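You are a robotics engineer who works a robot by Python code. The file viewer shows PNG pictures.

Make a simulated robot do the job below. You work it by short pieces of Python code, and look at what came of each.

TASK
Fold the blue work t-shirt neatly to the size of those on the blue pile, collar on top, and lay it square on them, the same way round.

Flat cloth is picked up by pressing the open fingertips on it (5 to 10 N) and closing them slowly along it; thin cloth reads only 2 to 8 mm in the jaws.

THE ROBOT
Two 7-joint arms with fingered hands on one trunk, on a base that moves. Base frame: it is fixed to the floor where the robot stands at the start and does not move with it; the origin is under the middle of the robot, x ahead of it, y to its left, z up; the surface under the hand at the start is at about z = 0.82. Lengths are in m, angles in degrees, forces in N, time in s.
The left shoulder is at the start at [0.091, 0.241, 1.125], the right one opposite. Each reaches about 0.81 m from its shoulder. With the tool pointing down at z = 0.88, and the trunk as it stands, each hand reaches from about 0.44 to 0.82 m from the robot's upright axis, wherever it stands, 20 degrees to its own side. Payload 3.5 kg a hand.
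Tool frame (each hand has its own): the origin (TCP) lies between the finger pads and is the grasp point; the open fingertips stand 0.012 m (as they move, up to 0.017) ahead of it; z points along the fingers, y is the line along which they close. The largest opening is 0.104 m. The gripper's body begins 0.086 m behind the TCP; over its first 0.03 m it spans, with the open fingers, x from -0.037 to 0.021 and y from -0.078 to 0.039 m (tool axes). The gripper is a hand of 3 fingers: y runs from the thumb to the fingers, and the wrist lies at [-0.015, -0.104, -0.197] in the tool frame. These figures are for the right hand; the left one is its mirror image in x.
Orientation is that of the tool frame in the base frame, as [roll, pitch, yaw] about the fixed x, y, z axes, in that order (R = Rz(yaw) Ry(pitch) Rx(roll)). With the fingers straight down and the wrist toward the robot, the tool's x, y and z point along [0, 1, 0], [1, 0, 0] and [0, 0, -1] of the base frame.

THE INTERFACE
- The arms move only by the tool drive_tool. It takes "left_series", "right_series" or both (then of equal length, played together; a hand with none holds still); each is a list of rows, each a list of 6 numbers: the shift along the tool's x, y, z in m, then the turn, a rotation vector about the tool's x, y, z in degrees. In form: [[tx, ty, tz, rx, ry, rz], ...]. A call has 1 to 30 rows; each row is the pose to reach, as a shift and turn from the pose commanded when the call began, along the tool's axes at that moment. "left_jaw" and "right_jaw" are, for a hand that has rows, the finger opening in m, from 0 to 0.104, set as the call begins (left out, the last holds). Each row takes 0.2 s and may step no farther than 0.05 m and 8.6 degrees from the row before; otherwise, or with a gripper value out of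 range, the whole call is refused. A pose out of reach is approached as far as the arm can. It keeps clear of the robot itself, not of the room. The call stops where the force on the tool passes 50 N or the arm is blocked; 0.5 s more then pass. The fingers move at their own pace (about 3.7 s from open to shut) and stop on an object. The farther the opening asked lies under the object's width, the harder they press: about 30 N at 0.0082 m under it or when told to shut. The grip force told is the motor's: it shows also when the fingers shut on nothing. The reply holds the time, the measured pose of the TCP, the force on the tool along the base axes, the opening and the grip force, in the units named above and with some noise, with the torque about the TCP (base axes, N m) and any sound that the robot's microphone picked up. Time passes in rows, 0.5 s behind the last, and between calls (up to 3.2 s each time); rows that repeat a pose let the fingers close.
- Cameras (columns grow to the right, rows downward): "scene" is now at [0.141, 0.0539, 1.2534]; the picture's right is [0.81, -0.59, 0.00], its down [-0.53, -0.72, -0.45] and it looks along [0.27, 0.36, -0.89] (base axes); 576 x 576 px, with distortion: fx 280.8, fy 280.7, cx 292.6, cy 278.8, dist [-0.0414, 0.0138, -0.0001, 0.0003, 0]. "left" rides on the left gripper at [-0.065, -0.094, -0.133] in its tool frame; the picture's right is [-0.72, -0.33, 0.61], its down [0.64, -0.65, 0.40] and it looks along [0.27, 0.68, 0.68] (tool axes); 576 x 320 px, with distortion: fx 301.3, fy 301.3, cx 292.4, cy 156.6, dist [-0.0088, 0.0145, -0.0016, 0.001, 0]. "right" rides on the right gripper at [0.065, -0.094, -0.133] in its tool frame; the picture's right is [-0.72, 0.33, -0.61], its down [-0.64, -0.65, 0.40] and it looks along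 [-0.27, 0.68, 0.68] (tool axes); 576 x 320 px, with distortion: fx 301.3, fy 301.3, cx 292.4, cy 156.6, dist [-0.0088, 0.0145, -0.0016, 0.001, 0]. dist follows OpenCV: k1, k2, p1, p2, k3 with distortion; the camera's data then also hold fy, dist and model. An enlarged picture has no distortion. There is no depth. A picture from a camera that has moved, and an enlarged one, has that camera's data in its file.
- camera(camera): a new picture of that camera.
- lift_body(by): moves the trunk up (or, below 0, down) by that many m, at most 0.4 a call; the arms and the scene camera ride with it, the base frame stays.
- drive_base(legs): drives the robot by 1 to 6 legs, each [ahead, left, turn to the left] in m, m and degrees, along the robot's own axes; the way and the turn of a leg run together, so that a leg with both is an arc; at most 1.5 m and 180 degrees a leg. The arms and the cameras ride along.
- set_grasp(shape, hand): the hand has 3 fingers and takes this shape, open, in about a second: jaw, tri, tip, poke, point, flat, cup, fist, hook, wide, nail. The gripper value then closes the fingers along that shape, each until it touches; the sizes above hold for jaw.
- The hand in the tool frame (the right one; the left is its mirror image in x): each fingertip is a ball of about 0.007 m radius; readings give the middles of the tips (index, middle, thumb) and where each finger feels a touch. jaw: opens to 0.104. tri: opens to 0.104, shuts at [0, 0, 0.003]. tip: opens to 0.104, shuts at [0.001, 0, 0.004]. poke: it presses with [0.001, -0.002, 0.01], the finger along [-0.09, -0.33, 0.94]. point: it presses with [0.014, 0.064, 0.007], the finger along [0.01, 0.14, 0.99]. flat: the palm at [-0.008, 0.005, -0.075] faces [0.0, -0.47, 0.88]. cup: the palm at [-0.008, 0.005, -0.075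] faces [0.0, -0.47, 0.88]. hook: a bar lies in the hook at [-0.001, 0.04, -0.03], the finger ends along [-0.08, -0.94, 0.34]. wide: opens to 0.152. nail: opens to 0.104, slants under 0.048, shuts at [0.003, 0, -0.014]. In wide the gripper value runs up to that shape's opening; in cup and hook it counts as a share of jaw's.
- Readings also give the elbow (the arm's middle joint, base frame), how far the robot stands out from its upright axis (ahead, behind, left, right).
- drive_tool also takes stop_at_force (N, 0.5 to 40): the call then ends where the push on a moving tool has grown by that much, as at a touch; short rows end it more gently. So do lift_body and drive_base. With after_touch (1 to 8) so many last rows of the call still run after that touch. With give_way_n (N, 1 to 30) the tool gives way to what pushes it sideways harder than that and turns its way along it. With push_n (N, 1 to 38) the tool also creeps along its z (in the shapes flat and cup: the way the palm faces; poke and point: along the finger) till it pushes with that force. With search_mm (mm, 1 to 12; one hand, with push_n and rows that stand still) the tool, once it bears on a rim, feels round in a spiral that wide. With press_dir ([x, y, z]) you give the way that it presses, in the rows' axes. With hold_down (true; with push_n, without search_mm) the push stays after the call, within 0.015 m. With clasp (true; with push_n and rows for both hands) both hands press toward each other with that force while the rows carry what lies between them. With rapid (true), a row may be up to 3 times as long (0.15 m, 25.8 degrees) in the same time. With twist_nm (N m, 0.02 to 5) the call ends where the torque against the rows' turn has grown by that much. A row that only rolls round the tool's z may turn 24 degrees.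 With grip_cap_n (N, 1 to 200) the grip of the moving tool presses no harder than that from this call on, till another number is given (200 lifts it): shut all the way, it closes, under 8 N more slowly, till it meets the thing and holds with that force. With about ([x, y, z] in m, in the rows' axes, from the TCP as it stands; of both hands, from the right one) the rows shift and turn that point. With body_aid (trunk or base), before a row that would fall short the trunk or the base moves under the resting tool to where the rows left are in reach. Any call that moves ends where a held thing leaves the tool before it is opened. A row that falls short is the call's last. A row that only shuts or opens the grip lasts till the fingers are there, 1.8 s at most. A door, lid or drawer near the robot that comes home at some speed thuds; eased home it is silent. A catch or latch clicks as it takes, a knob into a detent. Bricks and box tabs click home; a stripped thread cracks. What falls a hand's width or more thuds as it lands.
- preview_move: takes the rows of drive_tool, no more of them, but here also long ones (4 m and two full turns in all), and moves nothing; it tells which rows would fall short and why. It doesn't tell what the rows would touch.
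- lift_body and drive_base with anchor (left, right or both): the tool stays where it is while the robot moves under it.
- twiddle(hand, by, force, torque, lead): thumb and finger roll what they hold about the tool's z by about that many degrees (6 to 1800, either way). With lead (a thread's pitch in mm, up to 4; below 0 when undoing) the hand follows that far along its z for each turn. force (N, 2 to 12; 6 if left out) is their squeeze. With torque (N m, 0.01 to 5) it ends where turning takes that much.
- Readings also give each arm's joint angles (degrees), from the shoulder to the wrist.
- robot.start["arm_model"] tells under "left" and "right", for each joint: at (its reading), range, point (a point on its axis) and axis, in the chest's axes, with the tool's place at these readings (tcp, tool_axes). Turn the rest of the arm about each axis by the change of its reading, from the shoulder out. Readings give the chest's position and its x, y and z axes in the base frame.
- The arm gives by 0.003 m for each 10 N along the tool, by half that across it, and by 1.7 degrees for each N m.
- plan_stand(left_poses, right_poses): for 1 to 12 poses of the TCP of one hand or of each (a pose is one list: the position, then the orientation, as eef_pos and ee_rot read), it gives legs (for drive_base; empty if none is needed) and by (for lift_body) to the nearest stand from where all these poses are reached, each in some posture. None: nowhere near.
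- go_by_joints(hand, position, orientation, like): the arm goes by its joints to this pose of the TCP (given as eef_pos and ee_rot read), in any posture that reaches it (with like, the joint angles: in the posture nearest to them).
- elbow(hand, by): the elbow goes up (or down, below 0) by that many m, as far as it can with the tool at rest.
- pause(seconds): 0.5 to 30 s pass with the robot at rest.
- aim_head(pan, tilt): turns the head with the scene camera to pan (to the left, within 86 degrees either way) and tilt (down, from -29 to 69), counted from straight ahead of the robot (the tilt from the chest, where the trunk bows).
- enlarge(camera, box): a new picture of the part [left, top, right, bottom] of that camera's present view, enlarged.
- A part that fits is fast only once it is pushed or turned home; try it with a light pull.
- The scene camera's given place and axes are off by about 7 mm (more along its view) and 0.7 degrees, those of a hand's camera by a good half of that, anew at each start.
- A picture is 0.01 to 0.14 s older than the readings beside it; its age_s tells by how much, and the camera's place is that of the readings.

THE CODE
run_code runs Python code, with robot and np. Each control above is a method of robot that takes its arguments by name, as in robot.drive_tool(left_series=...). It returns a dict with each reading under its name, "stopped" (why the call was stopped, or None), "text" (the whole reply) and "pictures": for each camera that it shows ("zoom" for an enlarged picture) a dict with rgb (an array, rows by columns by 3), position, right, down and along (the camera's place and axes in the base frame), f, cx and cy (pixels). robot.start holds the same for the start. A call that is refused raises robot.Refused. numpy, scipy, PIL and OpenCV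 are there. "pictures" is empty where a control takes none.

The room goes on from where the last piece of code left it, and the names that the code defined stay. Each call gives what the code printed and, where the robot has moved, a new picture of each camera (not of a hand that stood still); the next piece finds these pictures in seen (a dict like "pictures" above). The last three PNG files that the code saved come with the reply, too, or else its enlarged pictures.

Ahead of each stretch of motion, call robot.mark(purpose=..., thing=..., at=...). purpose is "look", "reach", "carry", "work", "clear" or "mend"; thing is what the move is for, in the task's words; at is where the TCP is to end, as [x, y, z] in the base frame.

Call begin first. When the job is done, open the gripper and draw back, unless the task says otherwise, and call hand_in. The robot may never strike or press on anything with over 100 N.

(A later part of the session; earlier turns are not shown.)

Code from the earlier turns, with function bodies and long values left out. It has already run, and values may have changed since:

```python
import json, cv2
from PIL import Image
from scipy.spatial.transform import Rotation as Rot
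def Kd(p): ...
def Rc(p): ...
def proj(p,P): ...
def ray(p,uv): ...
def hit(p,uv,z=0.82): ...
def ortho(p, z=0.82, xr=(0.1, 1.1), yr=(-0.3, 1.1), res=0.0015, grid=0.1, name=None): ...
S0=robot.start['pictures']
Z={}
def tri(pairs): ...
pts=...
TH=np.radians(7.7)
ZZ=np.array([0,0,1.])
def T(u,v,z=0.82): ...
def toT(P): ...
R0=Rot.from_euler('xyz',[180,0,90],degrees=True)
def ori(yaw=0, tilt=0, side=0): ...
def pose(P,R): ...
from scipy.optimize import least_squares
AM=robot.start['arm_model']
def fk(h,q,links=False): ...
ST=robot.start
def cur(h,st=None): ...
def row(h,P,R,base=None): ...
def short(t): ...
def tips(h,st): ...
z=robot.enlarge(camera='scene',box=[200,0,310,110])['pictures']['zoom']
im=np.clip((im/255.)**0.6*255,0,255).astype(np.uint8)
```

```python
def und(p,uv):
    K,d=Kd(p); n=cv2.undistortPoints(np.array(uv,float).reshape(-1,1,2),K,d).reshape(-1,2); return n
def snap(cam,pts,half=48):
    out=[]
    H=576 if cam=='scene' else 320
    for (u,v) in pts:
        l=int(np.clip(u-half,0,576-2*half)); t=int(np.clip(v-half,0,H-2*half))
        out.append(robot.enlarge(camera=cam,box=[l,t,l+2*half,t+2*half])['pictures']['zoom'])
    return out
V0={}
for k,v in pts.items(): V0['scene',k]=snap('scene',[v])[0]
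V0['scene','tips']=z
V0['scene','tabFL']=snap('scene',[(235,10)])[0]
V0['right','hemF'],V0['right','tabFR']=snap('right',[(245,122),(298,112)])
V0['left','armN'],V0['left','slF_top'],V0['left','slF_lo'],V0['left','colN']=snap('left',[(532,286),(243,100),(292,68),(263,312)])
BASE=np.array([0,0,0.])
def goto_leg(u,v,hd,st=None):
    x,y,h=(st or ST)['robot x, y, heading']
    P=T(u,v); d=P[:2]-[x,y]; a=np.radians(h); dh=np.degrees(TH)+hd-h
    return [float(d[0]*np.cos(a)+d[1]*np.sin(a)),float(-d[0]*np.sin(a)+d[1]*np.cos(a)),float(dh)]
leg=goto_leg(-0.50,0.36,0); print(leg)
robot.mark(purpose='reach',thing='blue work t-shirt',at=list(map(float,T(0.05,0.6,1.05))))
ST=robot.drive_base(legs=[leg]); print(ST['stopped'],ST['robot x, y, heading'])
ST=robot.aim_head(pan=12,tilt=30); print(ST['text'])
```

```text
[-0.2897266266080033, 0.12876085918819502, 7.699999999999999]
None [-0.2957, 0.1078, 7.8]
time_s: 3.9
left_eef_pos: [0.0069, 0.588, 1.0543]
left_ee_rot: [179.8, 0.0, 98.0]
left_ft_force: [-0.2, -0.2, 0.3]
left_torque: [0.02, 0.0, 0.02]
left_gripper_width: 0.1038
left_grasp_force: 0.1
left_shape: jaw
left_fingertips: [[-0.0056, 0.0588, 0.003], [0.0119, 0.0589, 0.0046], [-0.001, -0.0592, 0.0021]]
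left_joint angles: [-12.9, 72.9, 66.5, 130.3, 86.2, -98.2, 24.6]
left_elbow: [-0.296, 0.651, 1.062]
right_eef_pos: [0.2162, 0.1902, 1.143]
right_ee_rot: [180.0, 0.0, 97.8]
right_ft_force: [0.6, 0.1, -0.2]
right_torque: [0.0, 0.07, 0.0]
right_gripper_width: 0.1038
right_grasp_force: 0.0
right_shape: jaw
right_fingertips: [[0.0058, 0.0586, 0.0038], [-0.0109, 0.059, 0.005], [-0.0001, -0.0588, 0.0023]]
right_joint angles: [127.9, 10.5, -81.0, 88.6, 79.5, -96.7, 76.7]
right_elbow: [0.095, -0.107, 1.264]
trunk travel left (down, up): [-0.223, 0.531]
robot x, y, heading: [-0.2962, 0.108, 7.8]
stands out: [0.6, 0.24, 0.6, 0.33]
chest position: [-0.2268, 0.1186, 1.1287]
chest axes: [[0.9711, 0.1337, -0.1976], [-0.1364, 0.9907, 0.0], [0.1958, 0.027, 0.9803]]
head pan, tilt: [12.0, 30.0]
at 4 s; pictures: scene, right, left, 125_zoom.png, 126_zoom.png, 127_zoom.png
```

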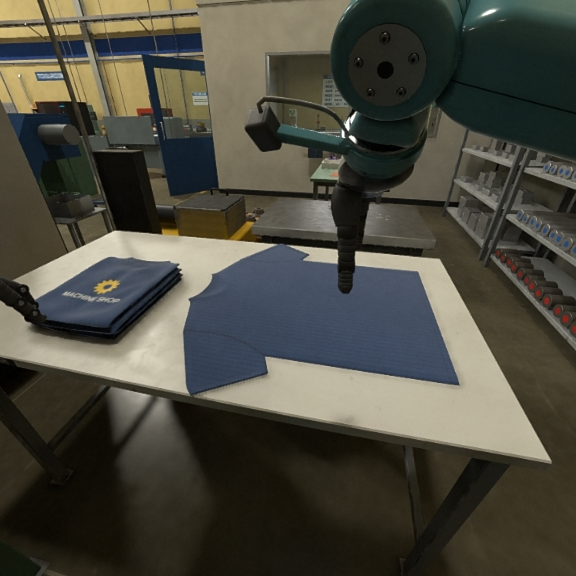

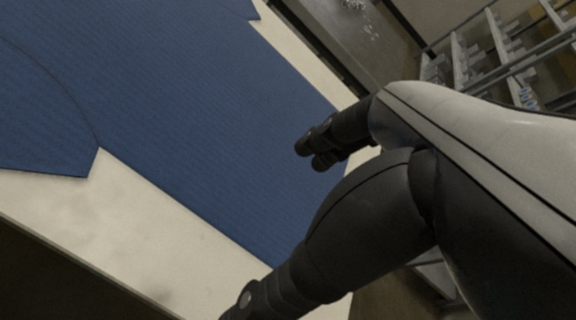

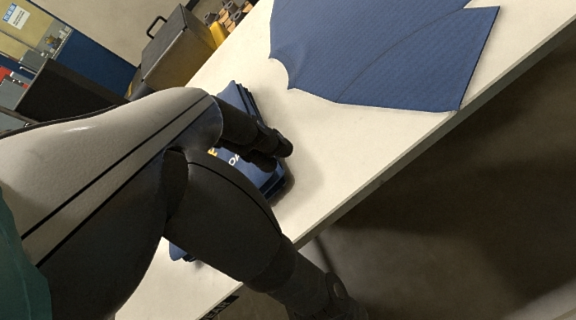

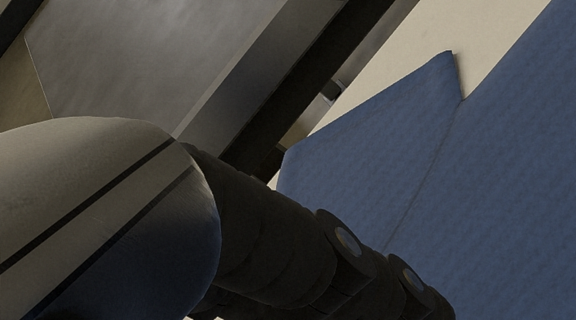

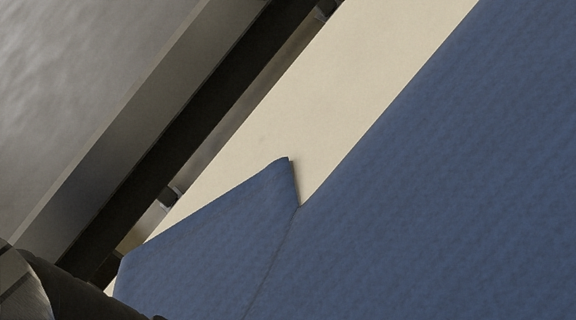

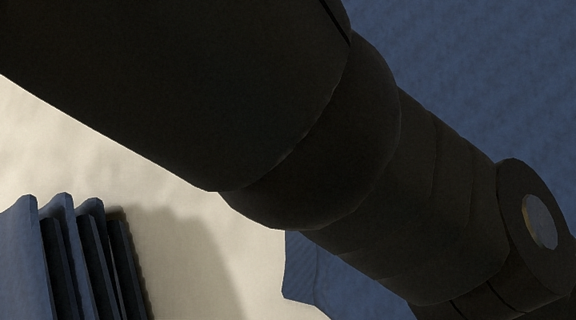

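```python
S1=dict(seen); ST1=ST
V1={}
p1=dict(hemN=(458,385),hemF=(418,271),armN=(264,356),slN_lo=(267,374),slN_top=(189,395),colN=(189,298),colF=(212,273),slF_top=(280,244),slF_lo=(309,254),tabNR=(551,462),tabFR=(440,259),tabFL=(115,231),tipR=(345,288),tipL=(35,318))
for k,v in p1.items(): V1['scene',k]=snap('scene',[v])[0]
for k,v in dict(armN=(100,146),slN_lo=(87,177),slF_lo=(260,19)).items(): V1['right',k]=snap('right',[v])[0]
for k,v in dict(slN_top=(459,110),slN_lo=(499,7),colN=(289,89),colF=(270,57)).items(): V1['left',k]=snap('left',[v])[0]
V1['scene','pile']=robot.enlarge(camera='scene',box=[25,215,195,385])['pictures']['zoom']
def zc(z,full,uv):
    # where a pixel of the full picture lies in the zoom
    return proj(z,full['position']+ray(full,[uv])[0])[0]
def sheet(items,name,w=72,s=3,cols=5):
    tiles=[]
    for lab,z,c in items:
        x0=int(round(c[0]))-w//2; y0=int(round(c[1]))-w//2
        pad=cv2.copyMakeBorder(z['rgb'],w,w,w,w,cv2.BORDER_CONSTANT)
        t=pad[y0+w:y0+2*w,x0+w:x0+2*w]; t=np.clip((t/255.)**0.7*255,0,255).astype(np.uint8)
        t=cv2.resize(t,None,fx=s,fy=s,interpolation=cv2.INTER_CUBIC)
        cc=(int((c[0]-x0+.5)*s),int((c[1]-y0+.5)*s))
        cv2.drawMarker(t,cc,(255,0,0),cv2.MARKER_CROSS,9,1)
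        cv2.putText(t,lab,(2,12),0,0.42,(255,255,0),1); cv2.rectangle(t,(0,0),(w*s-1,w*s-1),(0,0,0),1)
        tiles.append(t)
    while len(tiles)%cols: tiles.append(np.zeros_like(tiles[0]))
    Image.fromarray(np.vstack([np.hstack(tiles[i:i+cols]) for i in range(0,len(tiles),cols)])).save(name)
G=[]
for k,v in pts.items():
    if k in('shN','shF','armF'): continue
    G.append([0,'scene',k,V0['scene',k],zc(V0['scene',k],S0['scene'],v)])
for c,k,v in [('right','hemF',(245,122)),('right','tabFR',(298,112)),('left','armN',(532,286)),('left','slF_lo',(292,68))]:
    G.append([0,c,k,V0[c,k],zc(V0[c,k],S0[c],v)])
for k,v in p1.items(): G.append([1,'scene',k,V1['scene',k],zc(V1['scene',k],S1['scene'],v)])
for k,v in dict(armN=(100,146),slN_lo=(87,177),slF_lo=(260,19)).items(): G.append([1,'right',k,V1['right',k],zc(V1['right',k],S1['right'],v)])
for k,v in dict(slN_top=(459,110),slN_lo=(499,7),colN=(289,89),colF=(270,57)).items(): G.append([1,'left',k,V1['left',k],zc(V1['left',k],S1['left'],v)])
sheet([('%d %d%s %s'%(i,g[0],g[1][0],g[2]),g[3],g[4]) for i,g in enumerate(G)],'a.png',w=66,s=3,cols=6)
Image.fromarray(np.clip((V1['scene','pile']['rgb']/255.)**0.7*255,0,255).astype(np.uint8)).resize((1152,1152),Image.LANCZOS).save('b.png')
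```

```text
at 4 s; pictures: a.png, b.png
```

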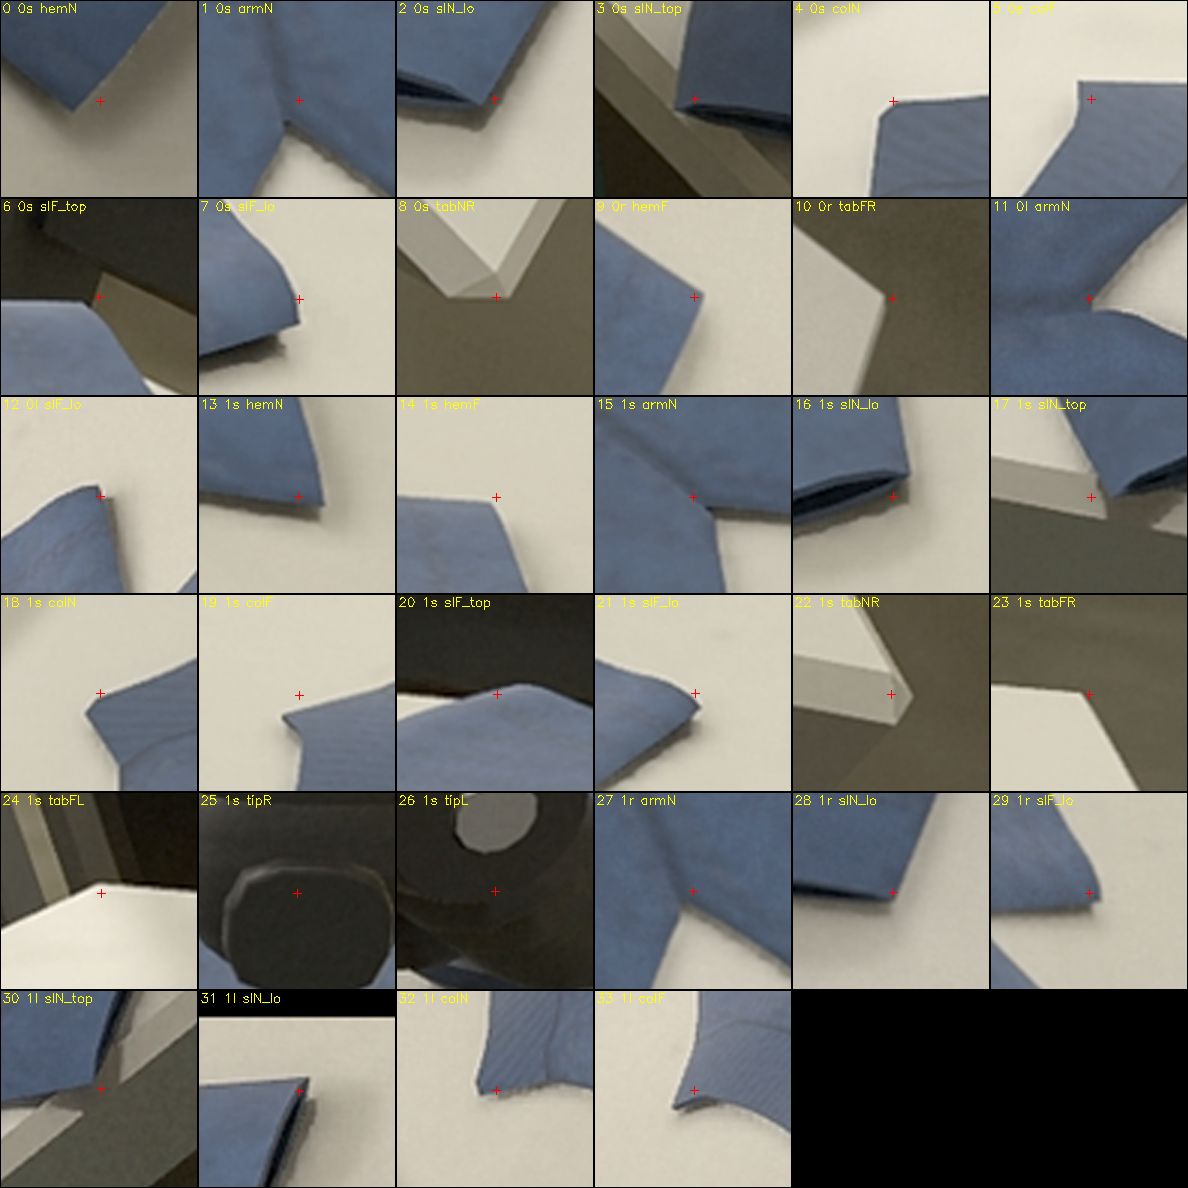

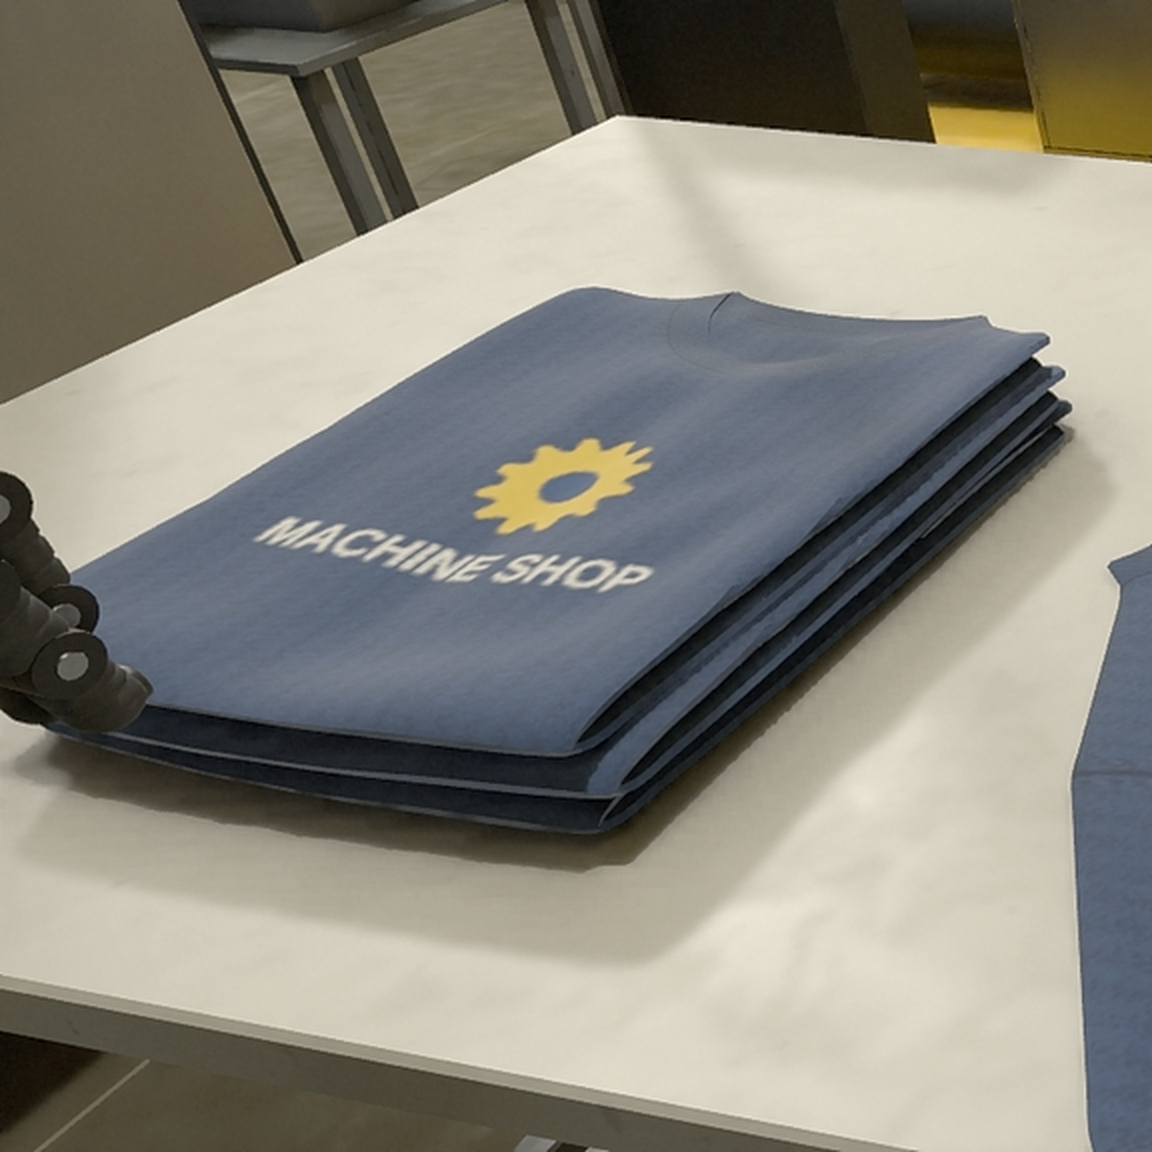

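```python
pick={0:(74,111),1:(287,122),2:(484,104),3:(675,108),4:(884,110),5:(1079,82),6:(88,303),7:(299,322),8:(497,272),9:(704,294),10:(885,296),11:(1091,308),12:(98,486),13:(323,506),14:(494,504),15:(710,509),16:(909,474),17:(1114,496),18:(90,708),19:(283,716),20:(527,684),21:(701,707),22:(893,674),23:(1085,693),24:(98,883),27:(681,903),28:(892,900),29:(1100,900),30:(93,1082),31:(308,1079),32:(479,1091),33:(673,1108)}
OBS=[]  # (cam, picture, uv, name or known point, sigma in rad)
for i,(sx,sy) in pick.items():
    g=G[i]; c=g[4]; x0=int(round(c[0]))-33; y0=int(round(c[1]))-33
    uv=(x0+(sx-198*(i%6)+.5)/3-.5, y0+(sy-198*(i//6)+.5)/3-.5)
    OBS.append((g[1],g[3],uv,g[2],0.002 if g[2] in('colN','slF_top','slF_lo') else 0.001))
for nm,a,b in [('pColR',(1062,410),(987,317)),('pShR',(1088,465),(1049,338)),('pM',(298,450),(273,517)),('pP',(557,632),(652,572)),('pGear',(556,501),(567,487)),('pFoldR',(405,815),(582,745)),('pShL',(695,234),(592,288)),('pColL',(845,291),(737,292)),('pBotR',(1090,622),(1063,437))]:
    s=0.004 if nm in('pShL','pColL','pFoldR','pBotR') else 0.0015
    OBS.append(('scene',Z['pile'],np.array(a)/2,nm,s)); OBS.append(('scene',V1['scene','pile'],np.array(b)/2,nm,s))
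OBS.append(('left',Z['lpile'],(136,205),'pColR',0.0015)); OBS.append(('left',Z['lpile'],(200,182),'pShR',0.002))
tp=tips('left',robot.start)
for P,uv in zip(tp,[(493,236),(457,214),(110,362)]): OBS.append(('scene',V0['scene','tips'],uv,P,0.004))
OBS.append(('scene',V1['scene','pile'],(58,348.5),tips('left',ST1)[0],0.004))
CAL={c:np.zeros(6) for c in ('scene','left','right')}
def fix(p,cam,cal=None):
    c=CAL[cam] if cal is None else cal
    R=Rc(p); q=dict(p); q['position']=p['position']+c[:3]@R
    R2=Rot.from_rotvec(c[3:]).as_matrix().T@R
    q['right'],q['down'],q['along']=R2; return q
def bundle(extra=None):
    names=sorted({o[3] for o in OBS if isinstance(o[3],str)})
    X0=[]
    for n in names:
        o=[o for o in OBS if isinstance(o[3],str) and o[3]==n][0]; X0.append(hit(o[1],[o[2]],0.88 if n[0]=='p' else 0.82)[0])
    cams=['scene','left','right']; N=[und(o[1],[o[2]])[0] for o in OBS]
    def res(x):
        cal={c:x[6*i:6*i+6] for i,c in enumerate(cams)}; zt=x[18]; X=dict(zip(names,x[19:].reshape(-1,3))); r=[]
        for o,n in zip(OBS,N):
            q=fix(o[1],o[0],cal[o[0]]); P=X[o[3]] if isinstance(o[3],str) else o[3]
            d=Rc(q)@(P-q['position']); d/=np.linalg.norm(d); m=np.r_[n,1]; m/=np.linalg.norm(m)
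            r+=list((d-m)/o[4])
        for c in cams:
            k=1 if c=='scene' else 0.55
            r+=list(cal[c][:3]/(np.array([.004,.004,.007])*k))+list(cal[c][3:]/(np.radians(.6)*k))
        r.append((zt-ZT[0])/ZT[1])
        for n in names:
            if n.startswith('tab'): r.append((X[n][2]-zt)/0.0005)
            elif n[0]!='p': r.append((X[n][2]-zt-0.005)/0.003)
        a=X['tabFR']-X['tabNR']; b=X['tabFL']-X['tabFR']; r.append(a@b/np.linalg.norm(a)/np.linalg.norm(b)/0.001)
        return np.array(r)
    s=least_squares(res,np.r_[np.zeros(18),0.82,np.ravel(X0)],loss='soft_l1')
    for i,c in enumerate(cams): CAL[c]=s.x[6*i:6*i+6]; print(c,np.round(CAL[c][:3]*1000,1),np.round(np.degrees(CAL[c][3:]),2))
    rr=res(s.x)[:3*len(OBS)].reshape(-1,3); print('zt',s.x[18],'res',np.round(np.linalg.norm(rr,axis=1),1))
    return dict(zip(names,s.x[19:].reshape(-1,3))),s.x[18]
ZT=(0.82,0.005)
X,zt=bundle()
b=X['tabFL']-X['tabFR']; TH=np.arctan2(-b[0],b[1]); U=np.array([np.cos(TH),np.sin(TH),0]); V=np.array([-np.sin(TH),np.cos(TH),0]); O=np.r_[X['tabNR'][:2],0]
print(np.degrees(TH),O)
for n in X: print(n,np.round(toT(X[n])[0],3))
```

```text
scene [6.9 1.9 3. ] [-0.36  0.05 -0.31]
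left [-1.5 -0.1 -5.5] [ 0.13 -0.3   0.28]
right [-0.2 -1.3  2.3] [-0.07 -0.12  0.23]
zt 0.8202676850391051 res [0.1 0.4 0.2 0.7 0.1 0.1 0.2 0.3 0.4 0.4 0.2 0.3 0.2 0.2 0.7 0.3 0.3 0.3
 0.  0.1 0.3 0.3 0.6 0.3 0.  0.3 0.1 0.3 0.3 0.1 0.1 0.  0.5 0.5 0.4 0.2
 0.5 0.6 0.7 0.9 0.2 0.2 0.2 0.2 0.1 0.1 0.  0.  0.2 0.2 0.3 0.3 0.6 0.4
 0.8 0.4]
8.227104635523265 [ 0.26193698 -0.16885839  0.        ]
armN [0.124 0.52  0.824]
colF [0.45  0.809 0.825]
colN [0.297 0.809 0.825]
hemF [0.626 0.106 0.824]
hemN [0.127 0.106 0.825]
pBotR [0.399 0.892 0.823]
pColL [0.436 1.097 0.867]
pColR [0.442 0.953 0.866]
pFoldR [0.095 0.892 0.871]
pGear [0.245 1.032 0.87 ]
pM [0.182 1.113 0.881]
pP [0.191 0.941 0.875]
pShL [0.396 1.145 0.884]
pShR [0.409 0.894 0.876]
slF_lo [0.672 0.502 0.826]
slF_top [0.757 0.634 0.826]
slN_lo [0.08  0.5   0.825]
slN_top [-0.006  0.634  0.825]
tabFL [0.758 1.466 0.82 ]
tabFR [ 0.758 -0.     0.82 ]
tabNR [0.   0.   0.82]
at 4 s; pictures: none, as the robot has not moved
```

```python
def orthoT(p,cam,z=0.825,ur=(-0.1,0.8),vr=(0,1.3),res=0.0012,grid=0.1,name=None,gamma=0.75,marks=()):
    q=fix(p,cam)
    us=np.arange(ur[1],ur[0],-res); vs=np.arange(vr[1],vr[0],-res)
    A,B=np.meshgrid(us,vs,indexing='ij')
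    P=O+A.reshape(-1,1)*U+B.reshape(-1,1)*V+ZZ*z
    uv=proj(q,P).reshape(A.shape+(2,)).astype(np.float32)
    im=cv2.remap(np.ascontiguousarray(p['rgb']),uv[...,0],uv[...,1],cv2.INTER_CUBIC)
    im=np.clip((im/255.)**gamma*255,0,255).astype(np.uint8)
    if grid:
        ov=im.copy()
        for x in np.arange(np.ceil(ur[0]/grid)*grid,ur[1],grid):
            r=int(round((ur[1]-x)/res)); cv2.line(ov,(0,r),(im.shape[1],r),(255,60,60),1); cv2.putText(ov,'%.2f'%x,(2,r-2),0,0.4,(255,255,0),1); cv2.putText(im,'%.2f'%x,(2,r-2),0,0.4,(255,0,0),1)
        for y in np.arange(np.ceil(vr[0]/grid)*grid,vr[1],grid):
            c=int(round((vr[1]-y)/res)); cv2.line(ov,(c,0),(c,im.shape[0]),(255,60,60),1); cv2.putText(ov,'%.2f'%y,(c+2,12),0,0.4,(255,255,0),1); cv2.putText(im,'%.2f'%y,(c+2,12),0,0.4,(255,0,0),1)
        im=cv2.addWeighted(ov,0.35,im,0.65,0)
    for m in marks: cv2.drawMarker(im,(int((vr[1]-m[1])/res),int((ur[1]-m[0])/res)),(0,255,0),cv2.MARKER_CROSS,9,1)
    if name: Image.fromarray(im).save(name)
    return im
a=orthoT(Z['pile'],'scene',0.875,(0.0,0.5),(0.8,1.25),0.0008,0.05)
b=orthoT(V1['scene','pile'],'scene',0.875,(0.0,0.5),(0.8,1.25),0.0008,0.05)
Image.fromarray(np.hstack([a,b])).save('a.png')
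z=robot.enlarge(camera='scene',box=[175,170,475,470])['pictures']['zoom']
orthoT(z,'scene',0.825,(-0.1,0.8),(0,0.9),0.001,0.1,'b.png');
```

```text
at 4 s; pictures: a.png, b.png
```

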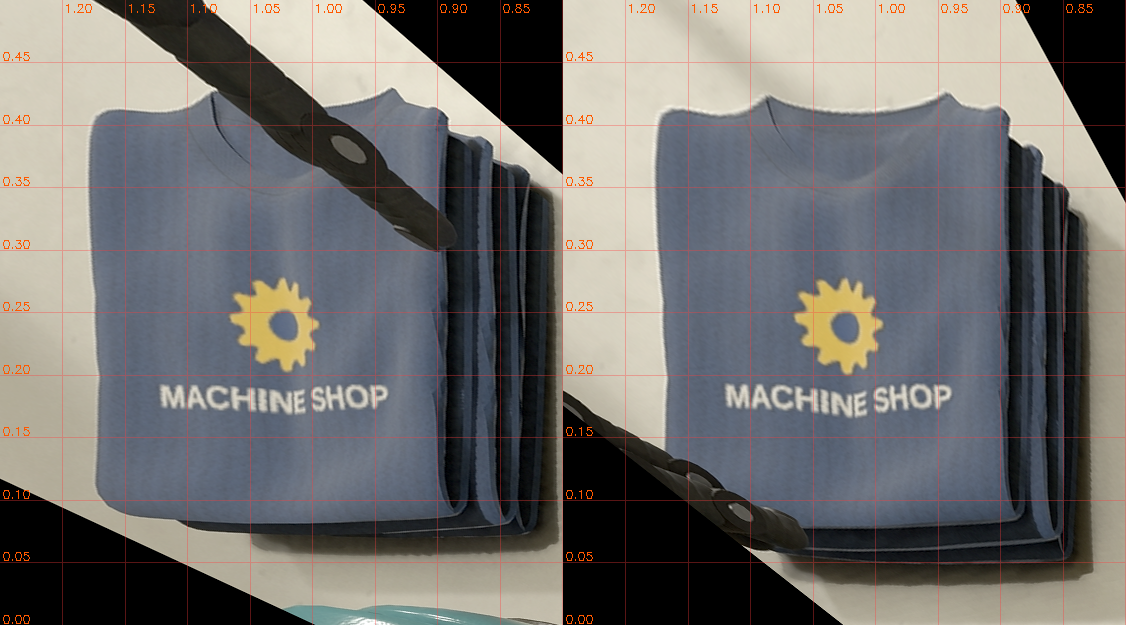

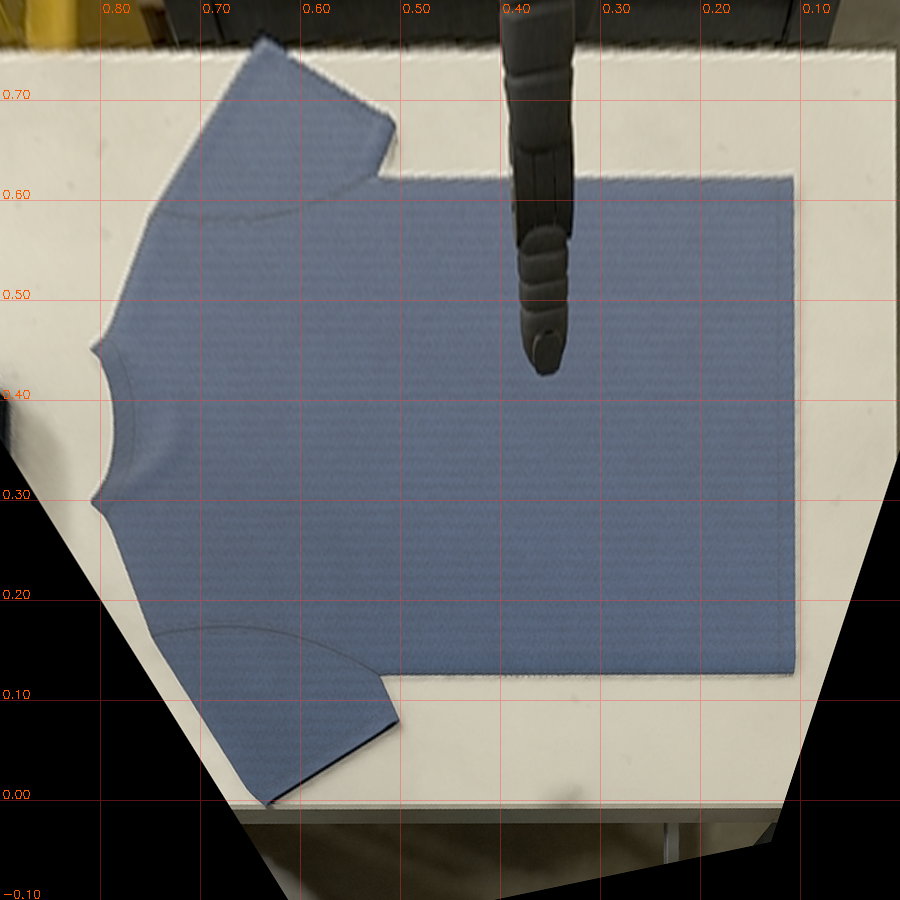

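```python
from scipy.interpolate import PchipInterpolator, CubicSpline
from scipy.spatial.transform import RotationSpline, Slerp
ZT0=0.8203
def ori(yaw=0,tilt=0,side=0):
    # yaw first, then tilt about the table's long axis (+: fingers point away), side about its depth axis (+: fingers point left)
    return Rot.from_euler('z',TH)*Rot.from_euler('x',side,degrees=True)*Rot.from_euler('y',-tilt,degrees=True)*Rot.from_euler('z',yaw,degrees=True)*R0
def W(u,v,h,yaw=0,tilt=0,side=0): return (T(u,v,ZT0+h),ori(yaw,tilt,side))
def path(way,step=0.035,rstep=6.5,n=None,ease=True,st=None):
    # way: {hand:[(P,R),...]} same count; returns {hand:[(P,R)...]} per row
    Wp={h:[cur(h,st)]+list(w) for h,w in way.items()}
    m=len(next(iter(Wp.values())))
    seg=np.array([max(max(np.linalg.norm(w[i+1][0]-w[i][0])/step,np.degrees((w[i][1].inv()*w[i+1][1]).magnitude())/rstep) for w in Wp.values()) for i in range(m-1)])+1e-3
    s=np.r_[0,np.cumsum(seg)]
    N=n or max(2,int(np.ceil(s[-1]*(1.15 if ease else 1)))+(1 if ease else 0))
    t=np.arange(1,N+1)/N
    if ease:
        vel=np.minimum(1,np.minimum(np.arange(1,N+1),np.arange(N,0,-1))/2.5); t=np.cumsum(vel)/vel.sum()
    t=np.clip(t*s[-1],0,s[-1]); out={}
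    for h,w in Wp.items():
        P=PchipInterpolator(s,np.array([a[0] for a in w]))(t)
        R=Slerp(s,Rot.concatenate([a[1] for a in w]))(t)
        out[h]=[(P[i],R[i]) for i in range(N)]
    return out
def rows(pp,st=None): return {h+'_series':[row(h,P,R,cur(h,st)) for P,R in w] for h,w in pp.items()}
def rep(st=None):
    st=st or ST
    x,y,hd=st['robot x, y, heading']
    print('t',st['time_s'],'stopped',st['stopped'],'base',np.round(toT(np.array([x,y,0.]))[0,:2],3),round(hd-np.degrees(TH),1),'chest z',st['chest position'][2])
    for h in('left','right'):
        p=toT(np.array(st[h+'_eef_pos']))[0]; p[2]-=ZT0; e=toT(np.array(st[h+'_elbow']))[0]; e[2]-=ZT0
        print(' ',h,np.round(p,4),'F',st[h+'_ft_force'],'w',st[h+'_gripper_width'],'g',st[h+'_grasp_force'],'q',st[h+'_joint angles'],'elbow',np.round(e,2))
    ex=[l for l in st['text'].split('\n') if not any(l.startswith(k) for k in ('time_s','left_e','right_e','left_ft','right_ft','left_torque','right_torque','left_gr','right_gr','left_sh','right_sh','left_j','right_j','left_fingertips','right_fingertips','trunk tr','robot x','stands','chest','head pan'))]
    if ex: print('  ',ex)
def go(way,step=0.035,rstep=6.5,n=None,ease=True,check=True,**kw):
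    global ST
    r=rows(path(way,step,rstep,n,ease))
    if check:
        t=robot.preview_move(**r)['text']
        if 'fall short' in t: print('NOT MOVED',t); return False
    ST=robot.drive_tool(**r,**kw); rep(); return True
def prev(way,base=None):
    # preview long rows, optionally as if the base stood at (u,v,heading)
    if base is not None:
        x,y,hd=ST['robot x, y, heading']; Rz=Rot.from_euler('z',hd-np.degrees(TH)-base[2],degrees=True); B=T(base[0],base[1],0)
        way={h:[(Rz.apply(P-B)+[x,y,0],Rz*R) for P,R in w] for h,w in way.items()}
    t=robot.preview_move(**rows(way))['text']; print([l[:330] for l in t.split('\n') if 'fingertips at' not in l])
def goto_leg(u,v,hd,st=None):
    x,y,h=(st or ST)['robot x, y, heading']
    d=T(u,v)[:2]-[x,y]; dh=np.degrees(TH)+hd-h; a=np.radians(h+dh/2); k=1/np.sinc(np.radians(dh)/2/np.pi)
    return [float(k*(d[0]*np.cos(a)+d[1]*np.sin(a))),float(k*(-d[0]*np.sin(a)+d[1]*np.cos(a))),float(dh)]
rep()
prev({'left':[W(0.03,0.63,0.10,-8),W(0.045,0.621,0.01,-8),W(-0.06,0.60,0.08,-8),W(-0.03,0.60,0.14,-8,-10),W(0.09,0.60,0.19,-8,-15)],
      'right':[W(0.14,0.15,0.12,45),W(0.158,0.137,0.01,45),W(0.03,0.116,0.05,45),W(0.04,0.116,0.06,45,-10),W(0.09,0.116,0.075,45,-15)]})
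for bu in (-0.36,-0.3):
  prev({'left':[W(0.18,0.60,0.17,-8,-20),W(0.25,0.60,0.1,-8,-35),W(0.28,0.60,0.03,-8,-50)],
      'right':[W(0.15,0.116,0.1,45,-20),W(0.15,0.116,0.05,45,-35),W(0.16,0.116,0.03,45,-50)]},base=(bu,0.354,0))
```

```text
t 3.9 stopped None base [-0.513  0.354] -0.4 chest z 1.1287
  left [-0.1441  0.7856  0.234 ] F [-0.2, -0.2, 0.3] w 0.1038 g 0.1 q [-12.9, 72.9, 66.5, 130.3, 86.2, -98.2, 24.6] elbow [-0.43  0.89  0.24]
  right [0.0061 0.3619 0.3227] F [0.6, 0.1, -0.2] w 0.1038 g 0.0 q [127.9, 10.5, -81.0, 88.6, 79.5, -96.7, 76.7] elbow [-0.16  0.09  0.44]
['every row is in reach']
['left hand would fall short: row 2, 3 (row 2: joint 1, 2 at its end (1 is at the shoulder); short by 0.023 m and 3.0 degrees; the last pose is in reach with the trunk moved by -0.15 m; with body_aid the robot looks for a place from which the rows are in reach)']
['left hand would fall short: row 3 (row 3: joint 1, 2 at its end (1 is at the shoulder); short by 0.054 m and 11.0 degrees; another posture of the arm reaches the last pose; with body_aid the robot looks for a place from which the rows are in reach)']
at 4 s; pictures: scene
```

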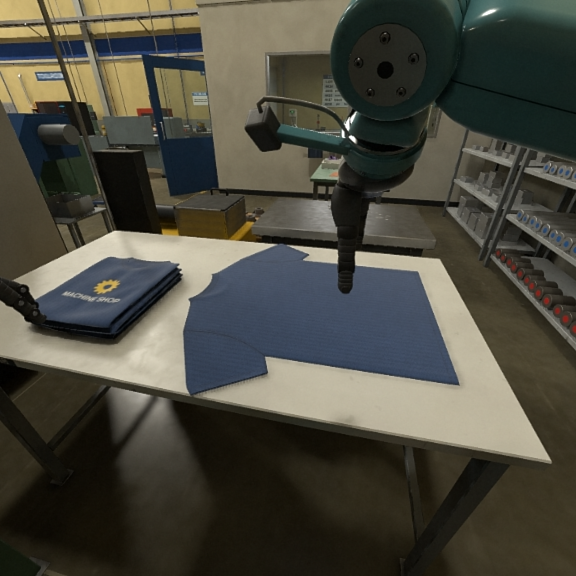

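```python
def Wx(x,y,h,yaw=0,tilt=0,side=0):
    b=toT(np.r_[ST['robot x, y, heading'][:2],0])[0]; return W(b[0]+x,b[1]+y,h,yaw,tilt,side)
pre=[W(0.03,0.63,0.10,-8),W(0.045,0.621,0.01,-8),W(-0.06,0.60,0.08,-8),W(-0.03,0.60,0.14,-8,-10),W(0.05,0.60,0.19,-8,-15)]
for x in (0.5,0.55,0.6):
  for tl in (-30,-40,-50):
    print(x,tl,end=' '); prev({'left':pre+[Wx(x-0.02,0.25,0.1,-8,tl*0.75),Wx(x,0.25,0.03,-8,tl)]})
```

```text
0.5 -30 ['every row is in reach']
0.5 -40 ['every row is in reach']
0.5 -50 ['every row is in reach']
0.55 -30 ['every row is in reach']
0.55 -40 ['every row is in reach']
0.55 -50 ['left hand would fall short: row 7 (row 7: joint 1, 2 at its end (1 is at the shoulder); short by 0.034 m and 6.0 degrees; another posture of the arm reaches the last pose; with body_aid the robot looks for a place from which the rows are in reach)']
0.6 -30 ['left hand would fall short: row 7 (row 7: joint 1, 2 at its end (1 is at the shoulder); short by 0.013 m and 1.0 degrees; another posture of the arm reaches the last pose; with body_aid the robot looks for a place from which the rows are in reach)']
0.6 -40 ['left hand would fall short: row 7 (row 7: joint 1, 2 at its end (1 is at the shoulder); short by 0.047 m and 7.0 degrees; another posture of the arm reaches the last pose; with body_aid the robot looks for a place from which the rows are in reach)']
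0.6 -50 ['left hand would fall short: row 6, 7 (row 6: joint 1, 2 at its end (1 is at the shoulder); short by 0.004 m and 1.0 degrees; the last pose is in reach with the trunk moved by -0.15 m; with body_aid the robot looks for a place from which the rows are in reach)']
at 4 s; pictures: scene
```

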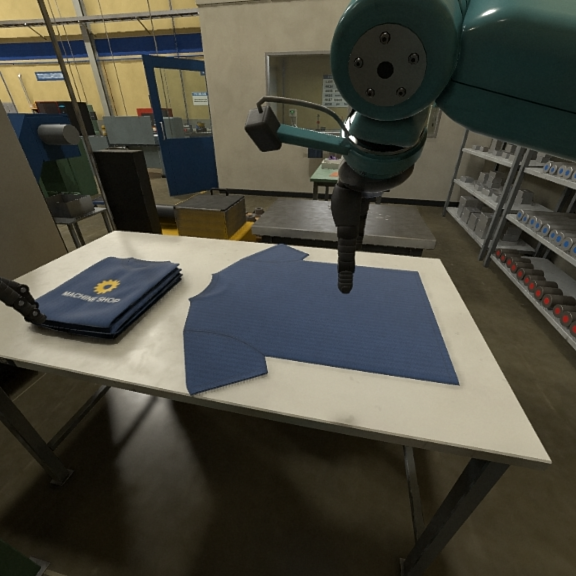

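```python
prev({'left':pre+[Wx(0.6,0.25,0.1,0),Wx(0.75,0.25,0.01,10)]})
prev({'left':[Wx(0.6,0.25,0.1,0),Wx(0.75,0.25,0.01,10)]})
prev({'left':[Wx(0.45,0.43,0.08,0),Wx(0.6,0.3,0.06,0),Wx(0.75,0.25,0.01,10)]})
def chest(st=None):
    st=st or ST; return np.array(st['chest position']),np.array(st['chest axes']).T
def ik(h,P,R,q0,st=None,w=0.002):
    c,A=chest(st); p=A.T@(P-c); Rm=A.T@R.as_matrix(); lo,hi=np.array(AM[h]['range']).T
    def f(q):
        a,B=fk(h,q); return np.r_[(a-p)*100,Rot.from_matrix(B.T@Rm).as_rotvec()*20,(q-q0)*w]
    s=least_squares(f,np.clip(q0,lo+1,hi-1),bounds=(lo,hi)); r=f(s.x)
    el=toT(c+A@fk(h,s.x,True)[2][3])[0]-[0,0,ZT0]
    return np.round(s.x,1),round(np.linalg.norm(r[:3])*10,1),np.round(el,2)
q=np.array(ST['left_joint angles'])
for w_ in pre+[Wx(0.55,0.25,0.03,-8,-50),Wx(0.75,0.25,0.01,10)]:
    q,e,el=ik('left',*w_,q); print(q,e,el)
print()
q=np.array([30,45,30,110,70,-60,20.])
for w_ in pre+[Wx(0.55,0.25,0.03,-8,-50),Wx(0.75,0.25,0.01,10)]:
    q,e,el=ik('left',*w_,q); print(q,e,el)
```

```text
['left hand would fall short: row 7 (row 7: joint 1, 2 at its end (1 is at the shoulder); short by 0.073 m and 5.0 degrees; another posture of the arm reaches the last pose; with body_aid the robot looks for a place from which the rows are in reach)']
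['left hand would fall short: row 2 (row 2: joint 1, 2 at its end (1 is at the shoulder); short by 0.073 m and 5.0 degrees; another posture of the arm reaches the last pose; with body_aid the robot looks for a place from which the rows are in reach)']
['every row is in reach']
[-56.9 116.7  62.2 116.2  64.8 -53.5  55.3] 0.0 [-0.27  0.85  0.35]
[-66.  124.   54.6 109.6  50.1 -42.6  68. ] 0.0 [-0.23  0.83  0.33]
[-55.  110.9  57.1 137.7  51.5 -60.9  72.4] 0.0 [-0.29  0.87  0.34]
[-49.2 118.2  64.9 122.3  80.8 -66.1  55.2] 0.0 [-0.27  0.85  0.38]
[-51.6 131.8  70.8  94.   96.  -71.3  37.8] 0.0 [-0.22  0.8   0.4 ]
[-66.  147.   52.5  67.3 123.  -71.5  18. ] 17.7 [-0.16  0.74  0.35]
[-66.  147.   47.6  72.9  67.3 -30.2  73.7] 49.9 [-0.16  0.74  0.34]

[ 47.   39.3 -16.1 116.2  41.8 -97.3  23.1] 0.0 [-0.26  0.78  0.13]
[ 38.   36.8 -20.1 109.6  33.8 -83.2  21. ] 0.0 [-0.29  0.77  0.1 ]
[  33.3   42.1  -13.4  137.7   39.9 -102.2   34.1] 0.0 [-0.31  0.79  0.1 ]
[  56.8   39.2  -20.3  122.3   53.6 -115.    35.5] 0.0 [-0.23  0.78  0.16]
[  76.7   31.8  -28.9   94.    53.2 -115.    26.1] 0.0 [-0.17  0.74  0.22]
[  75.4   20.   -38.2   49.8   52.  -113.3   10.3] 0.0 [-0.15  0.68  0.2 ]
[ 76.5  15.  -42.3  42.4  27.5 -62.5  28. ] 0.0 [-0.14  0.65  0.2 ]
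at 4 s; pictures: scene
```

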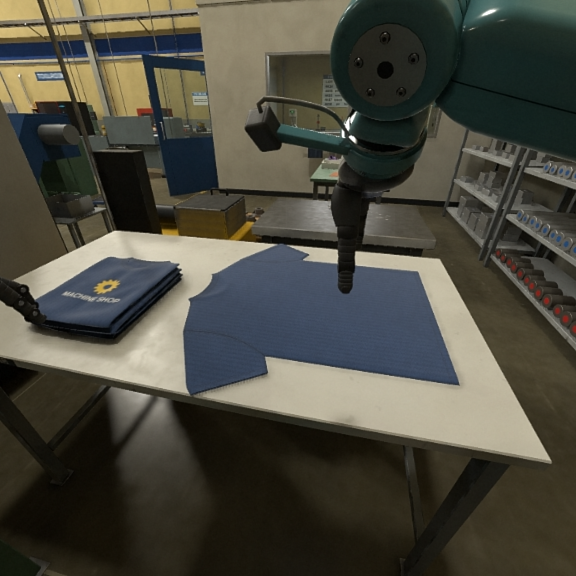

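```python
rest=[W(0.045,0.621,0.01,-8),W(-0.06,0.60,0.08,-8),W(-0.03,0.60,0.14,-8,-10),W(0.05,0.60,0.19,-8,-15),Wx(0.55,0.25,0.03,-8,-50),Wx(0.75,0.25,0.01,10)]
for a in ([Wx(0.45,0.43,0.08,0),W(0.045,0.621,0.04,-8)],[Wx(0.46,0.43,0.12,0),W(0.045,0.621,0.04,-8)],[Wx(0.44,0.42,0.1,0),W(0.03,0.7,0.06,-4),W(0.045,0.621,0.04,-8)],[Wx(0.5,0.43,0.1,0),W(0.045,0.621,0.04,-8)]):
    prev({'left':a+rest})
```

```text
['every row is in reach']
['every row is in reach']
['every row is in reach']
['every row is in reach']
at 4 s; pictures: scene
```

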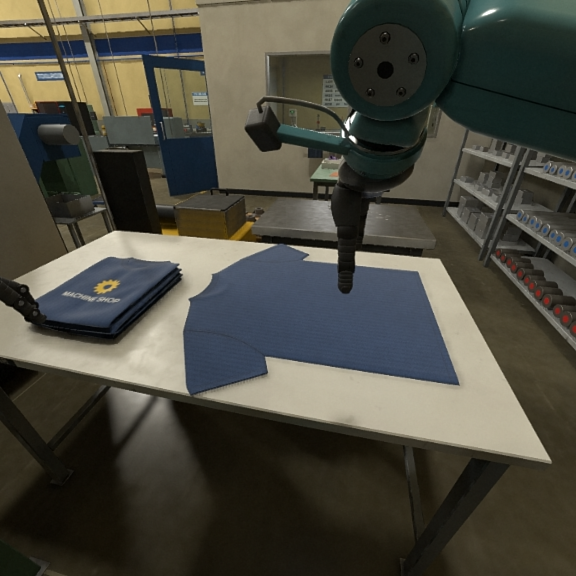

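```python
robot.mark(purpose='reach',thing='blue work t-shirt (near sleeve and hem corner)',at=list(map(float,T(0.045,0.621,0.83))))
go({'left':[Wx(0.46,0.42,0.11,-2),W(0.03,0.66,0.055,-7),W(0.045,0.621,0.032,-8)],
    'right':[W(0.09,0.235,0.19,25),W(0.148,0.15,0.075,42),W(0.158,0.137,0.032,45)]},step=0.04,left_jaw=0.045,right_jaw=0.045)
print(ST['left_fingertips'],ST['right_fingertips'])
for h in('left','right'): print(h,np.round(toT(tips(h,ST))-[0,0,ZT0],4))
```

```text
t 7.0 stopped None base [-0.513  0.354] -0.4 chest z 1.1287
  left [0.0449 0.6209 0.0317] F [0.2, 0.5, -0.3] w 0.045 g 0.0 q [-52.3, 128.9, 40.0, 110.7, 53.8, -37.1, 73.0] elbow [-0.23  0.82  0.37]
  right [0.1576 0.1371 0.032 ] F [-0.1, 0.4, -0.6] w 0.0446 g 0.0 q [88.3, 35.6, -80.3, 61.7, 94.8, -52.0, -25.4] elbow [-0.17 -0.04  0.25]
   ["left joints allow a turn about the tool's z of: [20.0, -70.0]", "right joints allow a turn about the tool's z of: [130.0, -30.0]"]
[[-0.0059, 0.03, 0.0045], [0.0111, 0.0298, 0.0041], [0.0002, -0.0304, 0.003]] [[0.0055, 0.0286, 0.0039], [-0.0108, 0.0292, 0.0045], [0.0005, -0.0297, 0.0028]]
left [[0.0737 0.6109 0.0271]
 [0.0759 0.6278 0.0275]
 [0.0148 0.6254 0.0288]]
right [[0.174  0.1612 0.0282]
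 [0.1859 0.1501 0.0277]
 [0.1363 0.1165 0.029 ]]
at 7 s; pictures: scene, right, left
```

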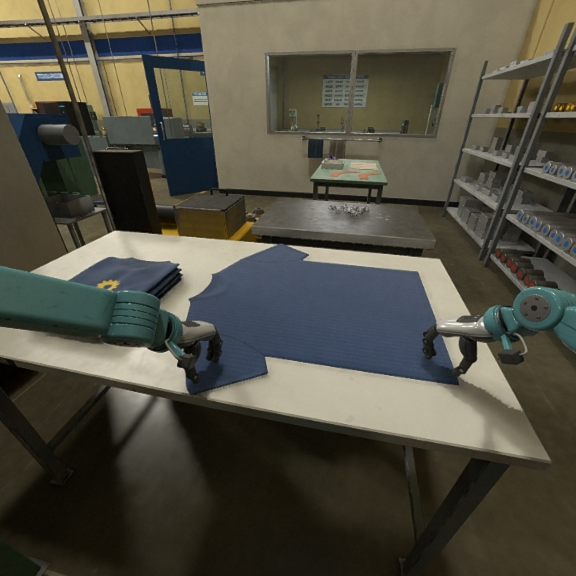

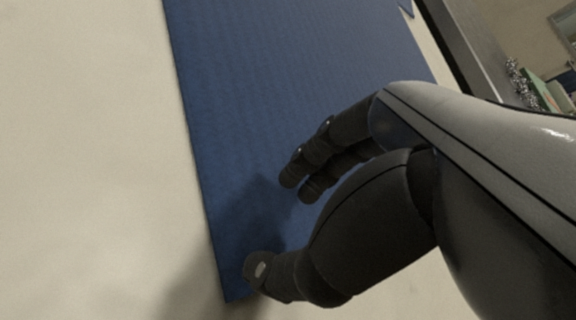

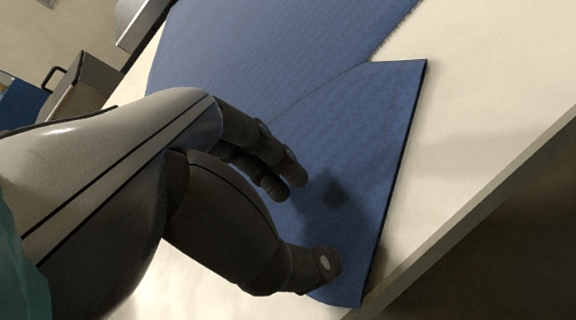

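```python
a=orthoT(seen['left'],'left',0.825,(-0.05,0.2),(0.48,0.73),0.0005,0.05,marks=toT(tips('left',ST)))
b=orthoT(seen['right'],'right',0.825,(0.08,0.33),(0.04,0.29),0.0005,0.05,marks=toT(tips('right',ST)))
Image.fromarray(np.hstack([a,b])).save('a.png')
preL=[W(0.045,0.621,0.01,-8),W(-0.06,0.60,0.08,-8),W(-0.05,0.60,0.14,-8,-20)]
preR=[W(0.158,0.137,0.01,45),W(0.03,0.116,0.05,45),W(0.04,0.116,0.06,45,-10)]
for x in (0.5,0.53):
  prev({'left':preL+[Wx(x-0.03,0.25,0.16,-8,-35),Wx(x,0.25,0.03,-8,-50)],'right':preR+[Wx(x-0.1,-0.235,0.08,45,-35),Wx(x-0.13,-0.235,0.03,45,-50)]})
```

```text
['every row is in reach']
['left hand would fall short: row 5 (row 5: joint 1, 2 at its end (1 is at the shoulder); short by 0.022 m and 3.0 degrees; another posture of the arm reaches the last pose; with body_aid the robot looks for a place from which the rows are in reach)']
at 7 s; pictures: scene, a.png
```

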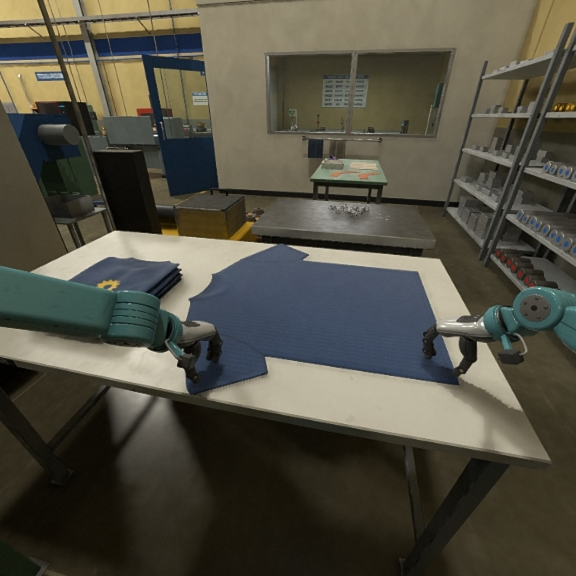

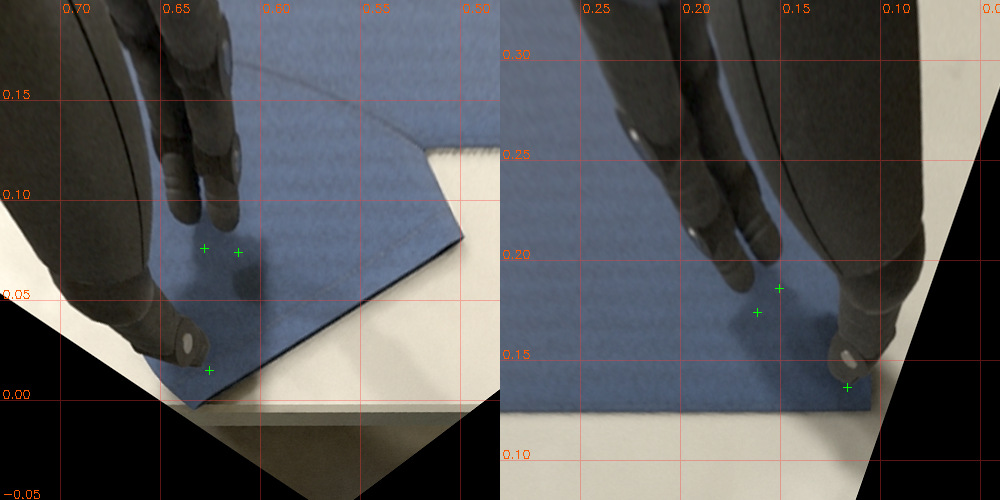

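```python
Z6=[0,0,0,0,0,0]
robot.mark(purpose='reach',thing='blue work t-shirt (near sleeve and hem corner)',at=list(map(float,T(0.045,0.621,0.834))))
ST=robot.drive_tool(left_series=[Z6]*8,right_series=[Z6]*8,push_n=7); rep()
print(ST['left_fingertips'],ST['right_fingertips'])
```

```text
t 9.3 stopped None base [-0.513  0.354] -0.4 chest z 1.1289
  left [0.0455 0.6204 0.0147] F [0.8, 1.2, 8.2] w 0.044 g 0.1 q [-55.9, 129.4, 40.8, 109.5, 49.7, -36.3, 75.8] elbow [-0.22  0.81  0.36]
  right [0.1578 0.1378 0.0127] F [-0.3, -0.2, 8.5] w 0.044 g 0.1 q [86.0, 34.7, -79.9, 60.0, 94.4, -50.2, -26.9] elbow [-0.17 -0.04  0.24]
   ['left_mean force: [0.06, 0.63, 2.65]', 'right_mean force: [0.13, 0.06, 1.85]', "left joints allow a turn about the tool's z of: [20.0, -60.0]", "right joints allow a turn about the tool's z of: [130.0, -20.0]"]
[[-0.0059, 0.03, 0.0045], [0.0113, 0.0289, 0.004], [0.0002, -0.0304, 0.003]] [[0.0055, 0.0286, 0.0039], [-0.0108, 0.0292, 0.0045], [0.0005, -0.0297, 0.0028]]
at 9 s; pictures: scene, right, left
```

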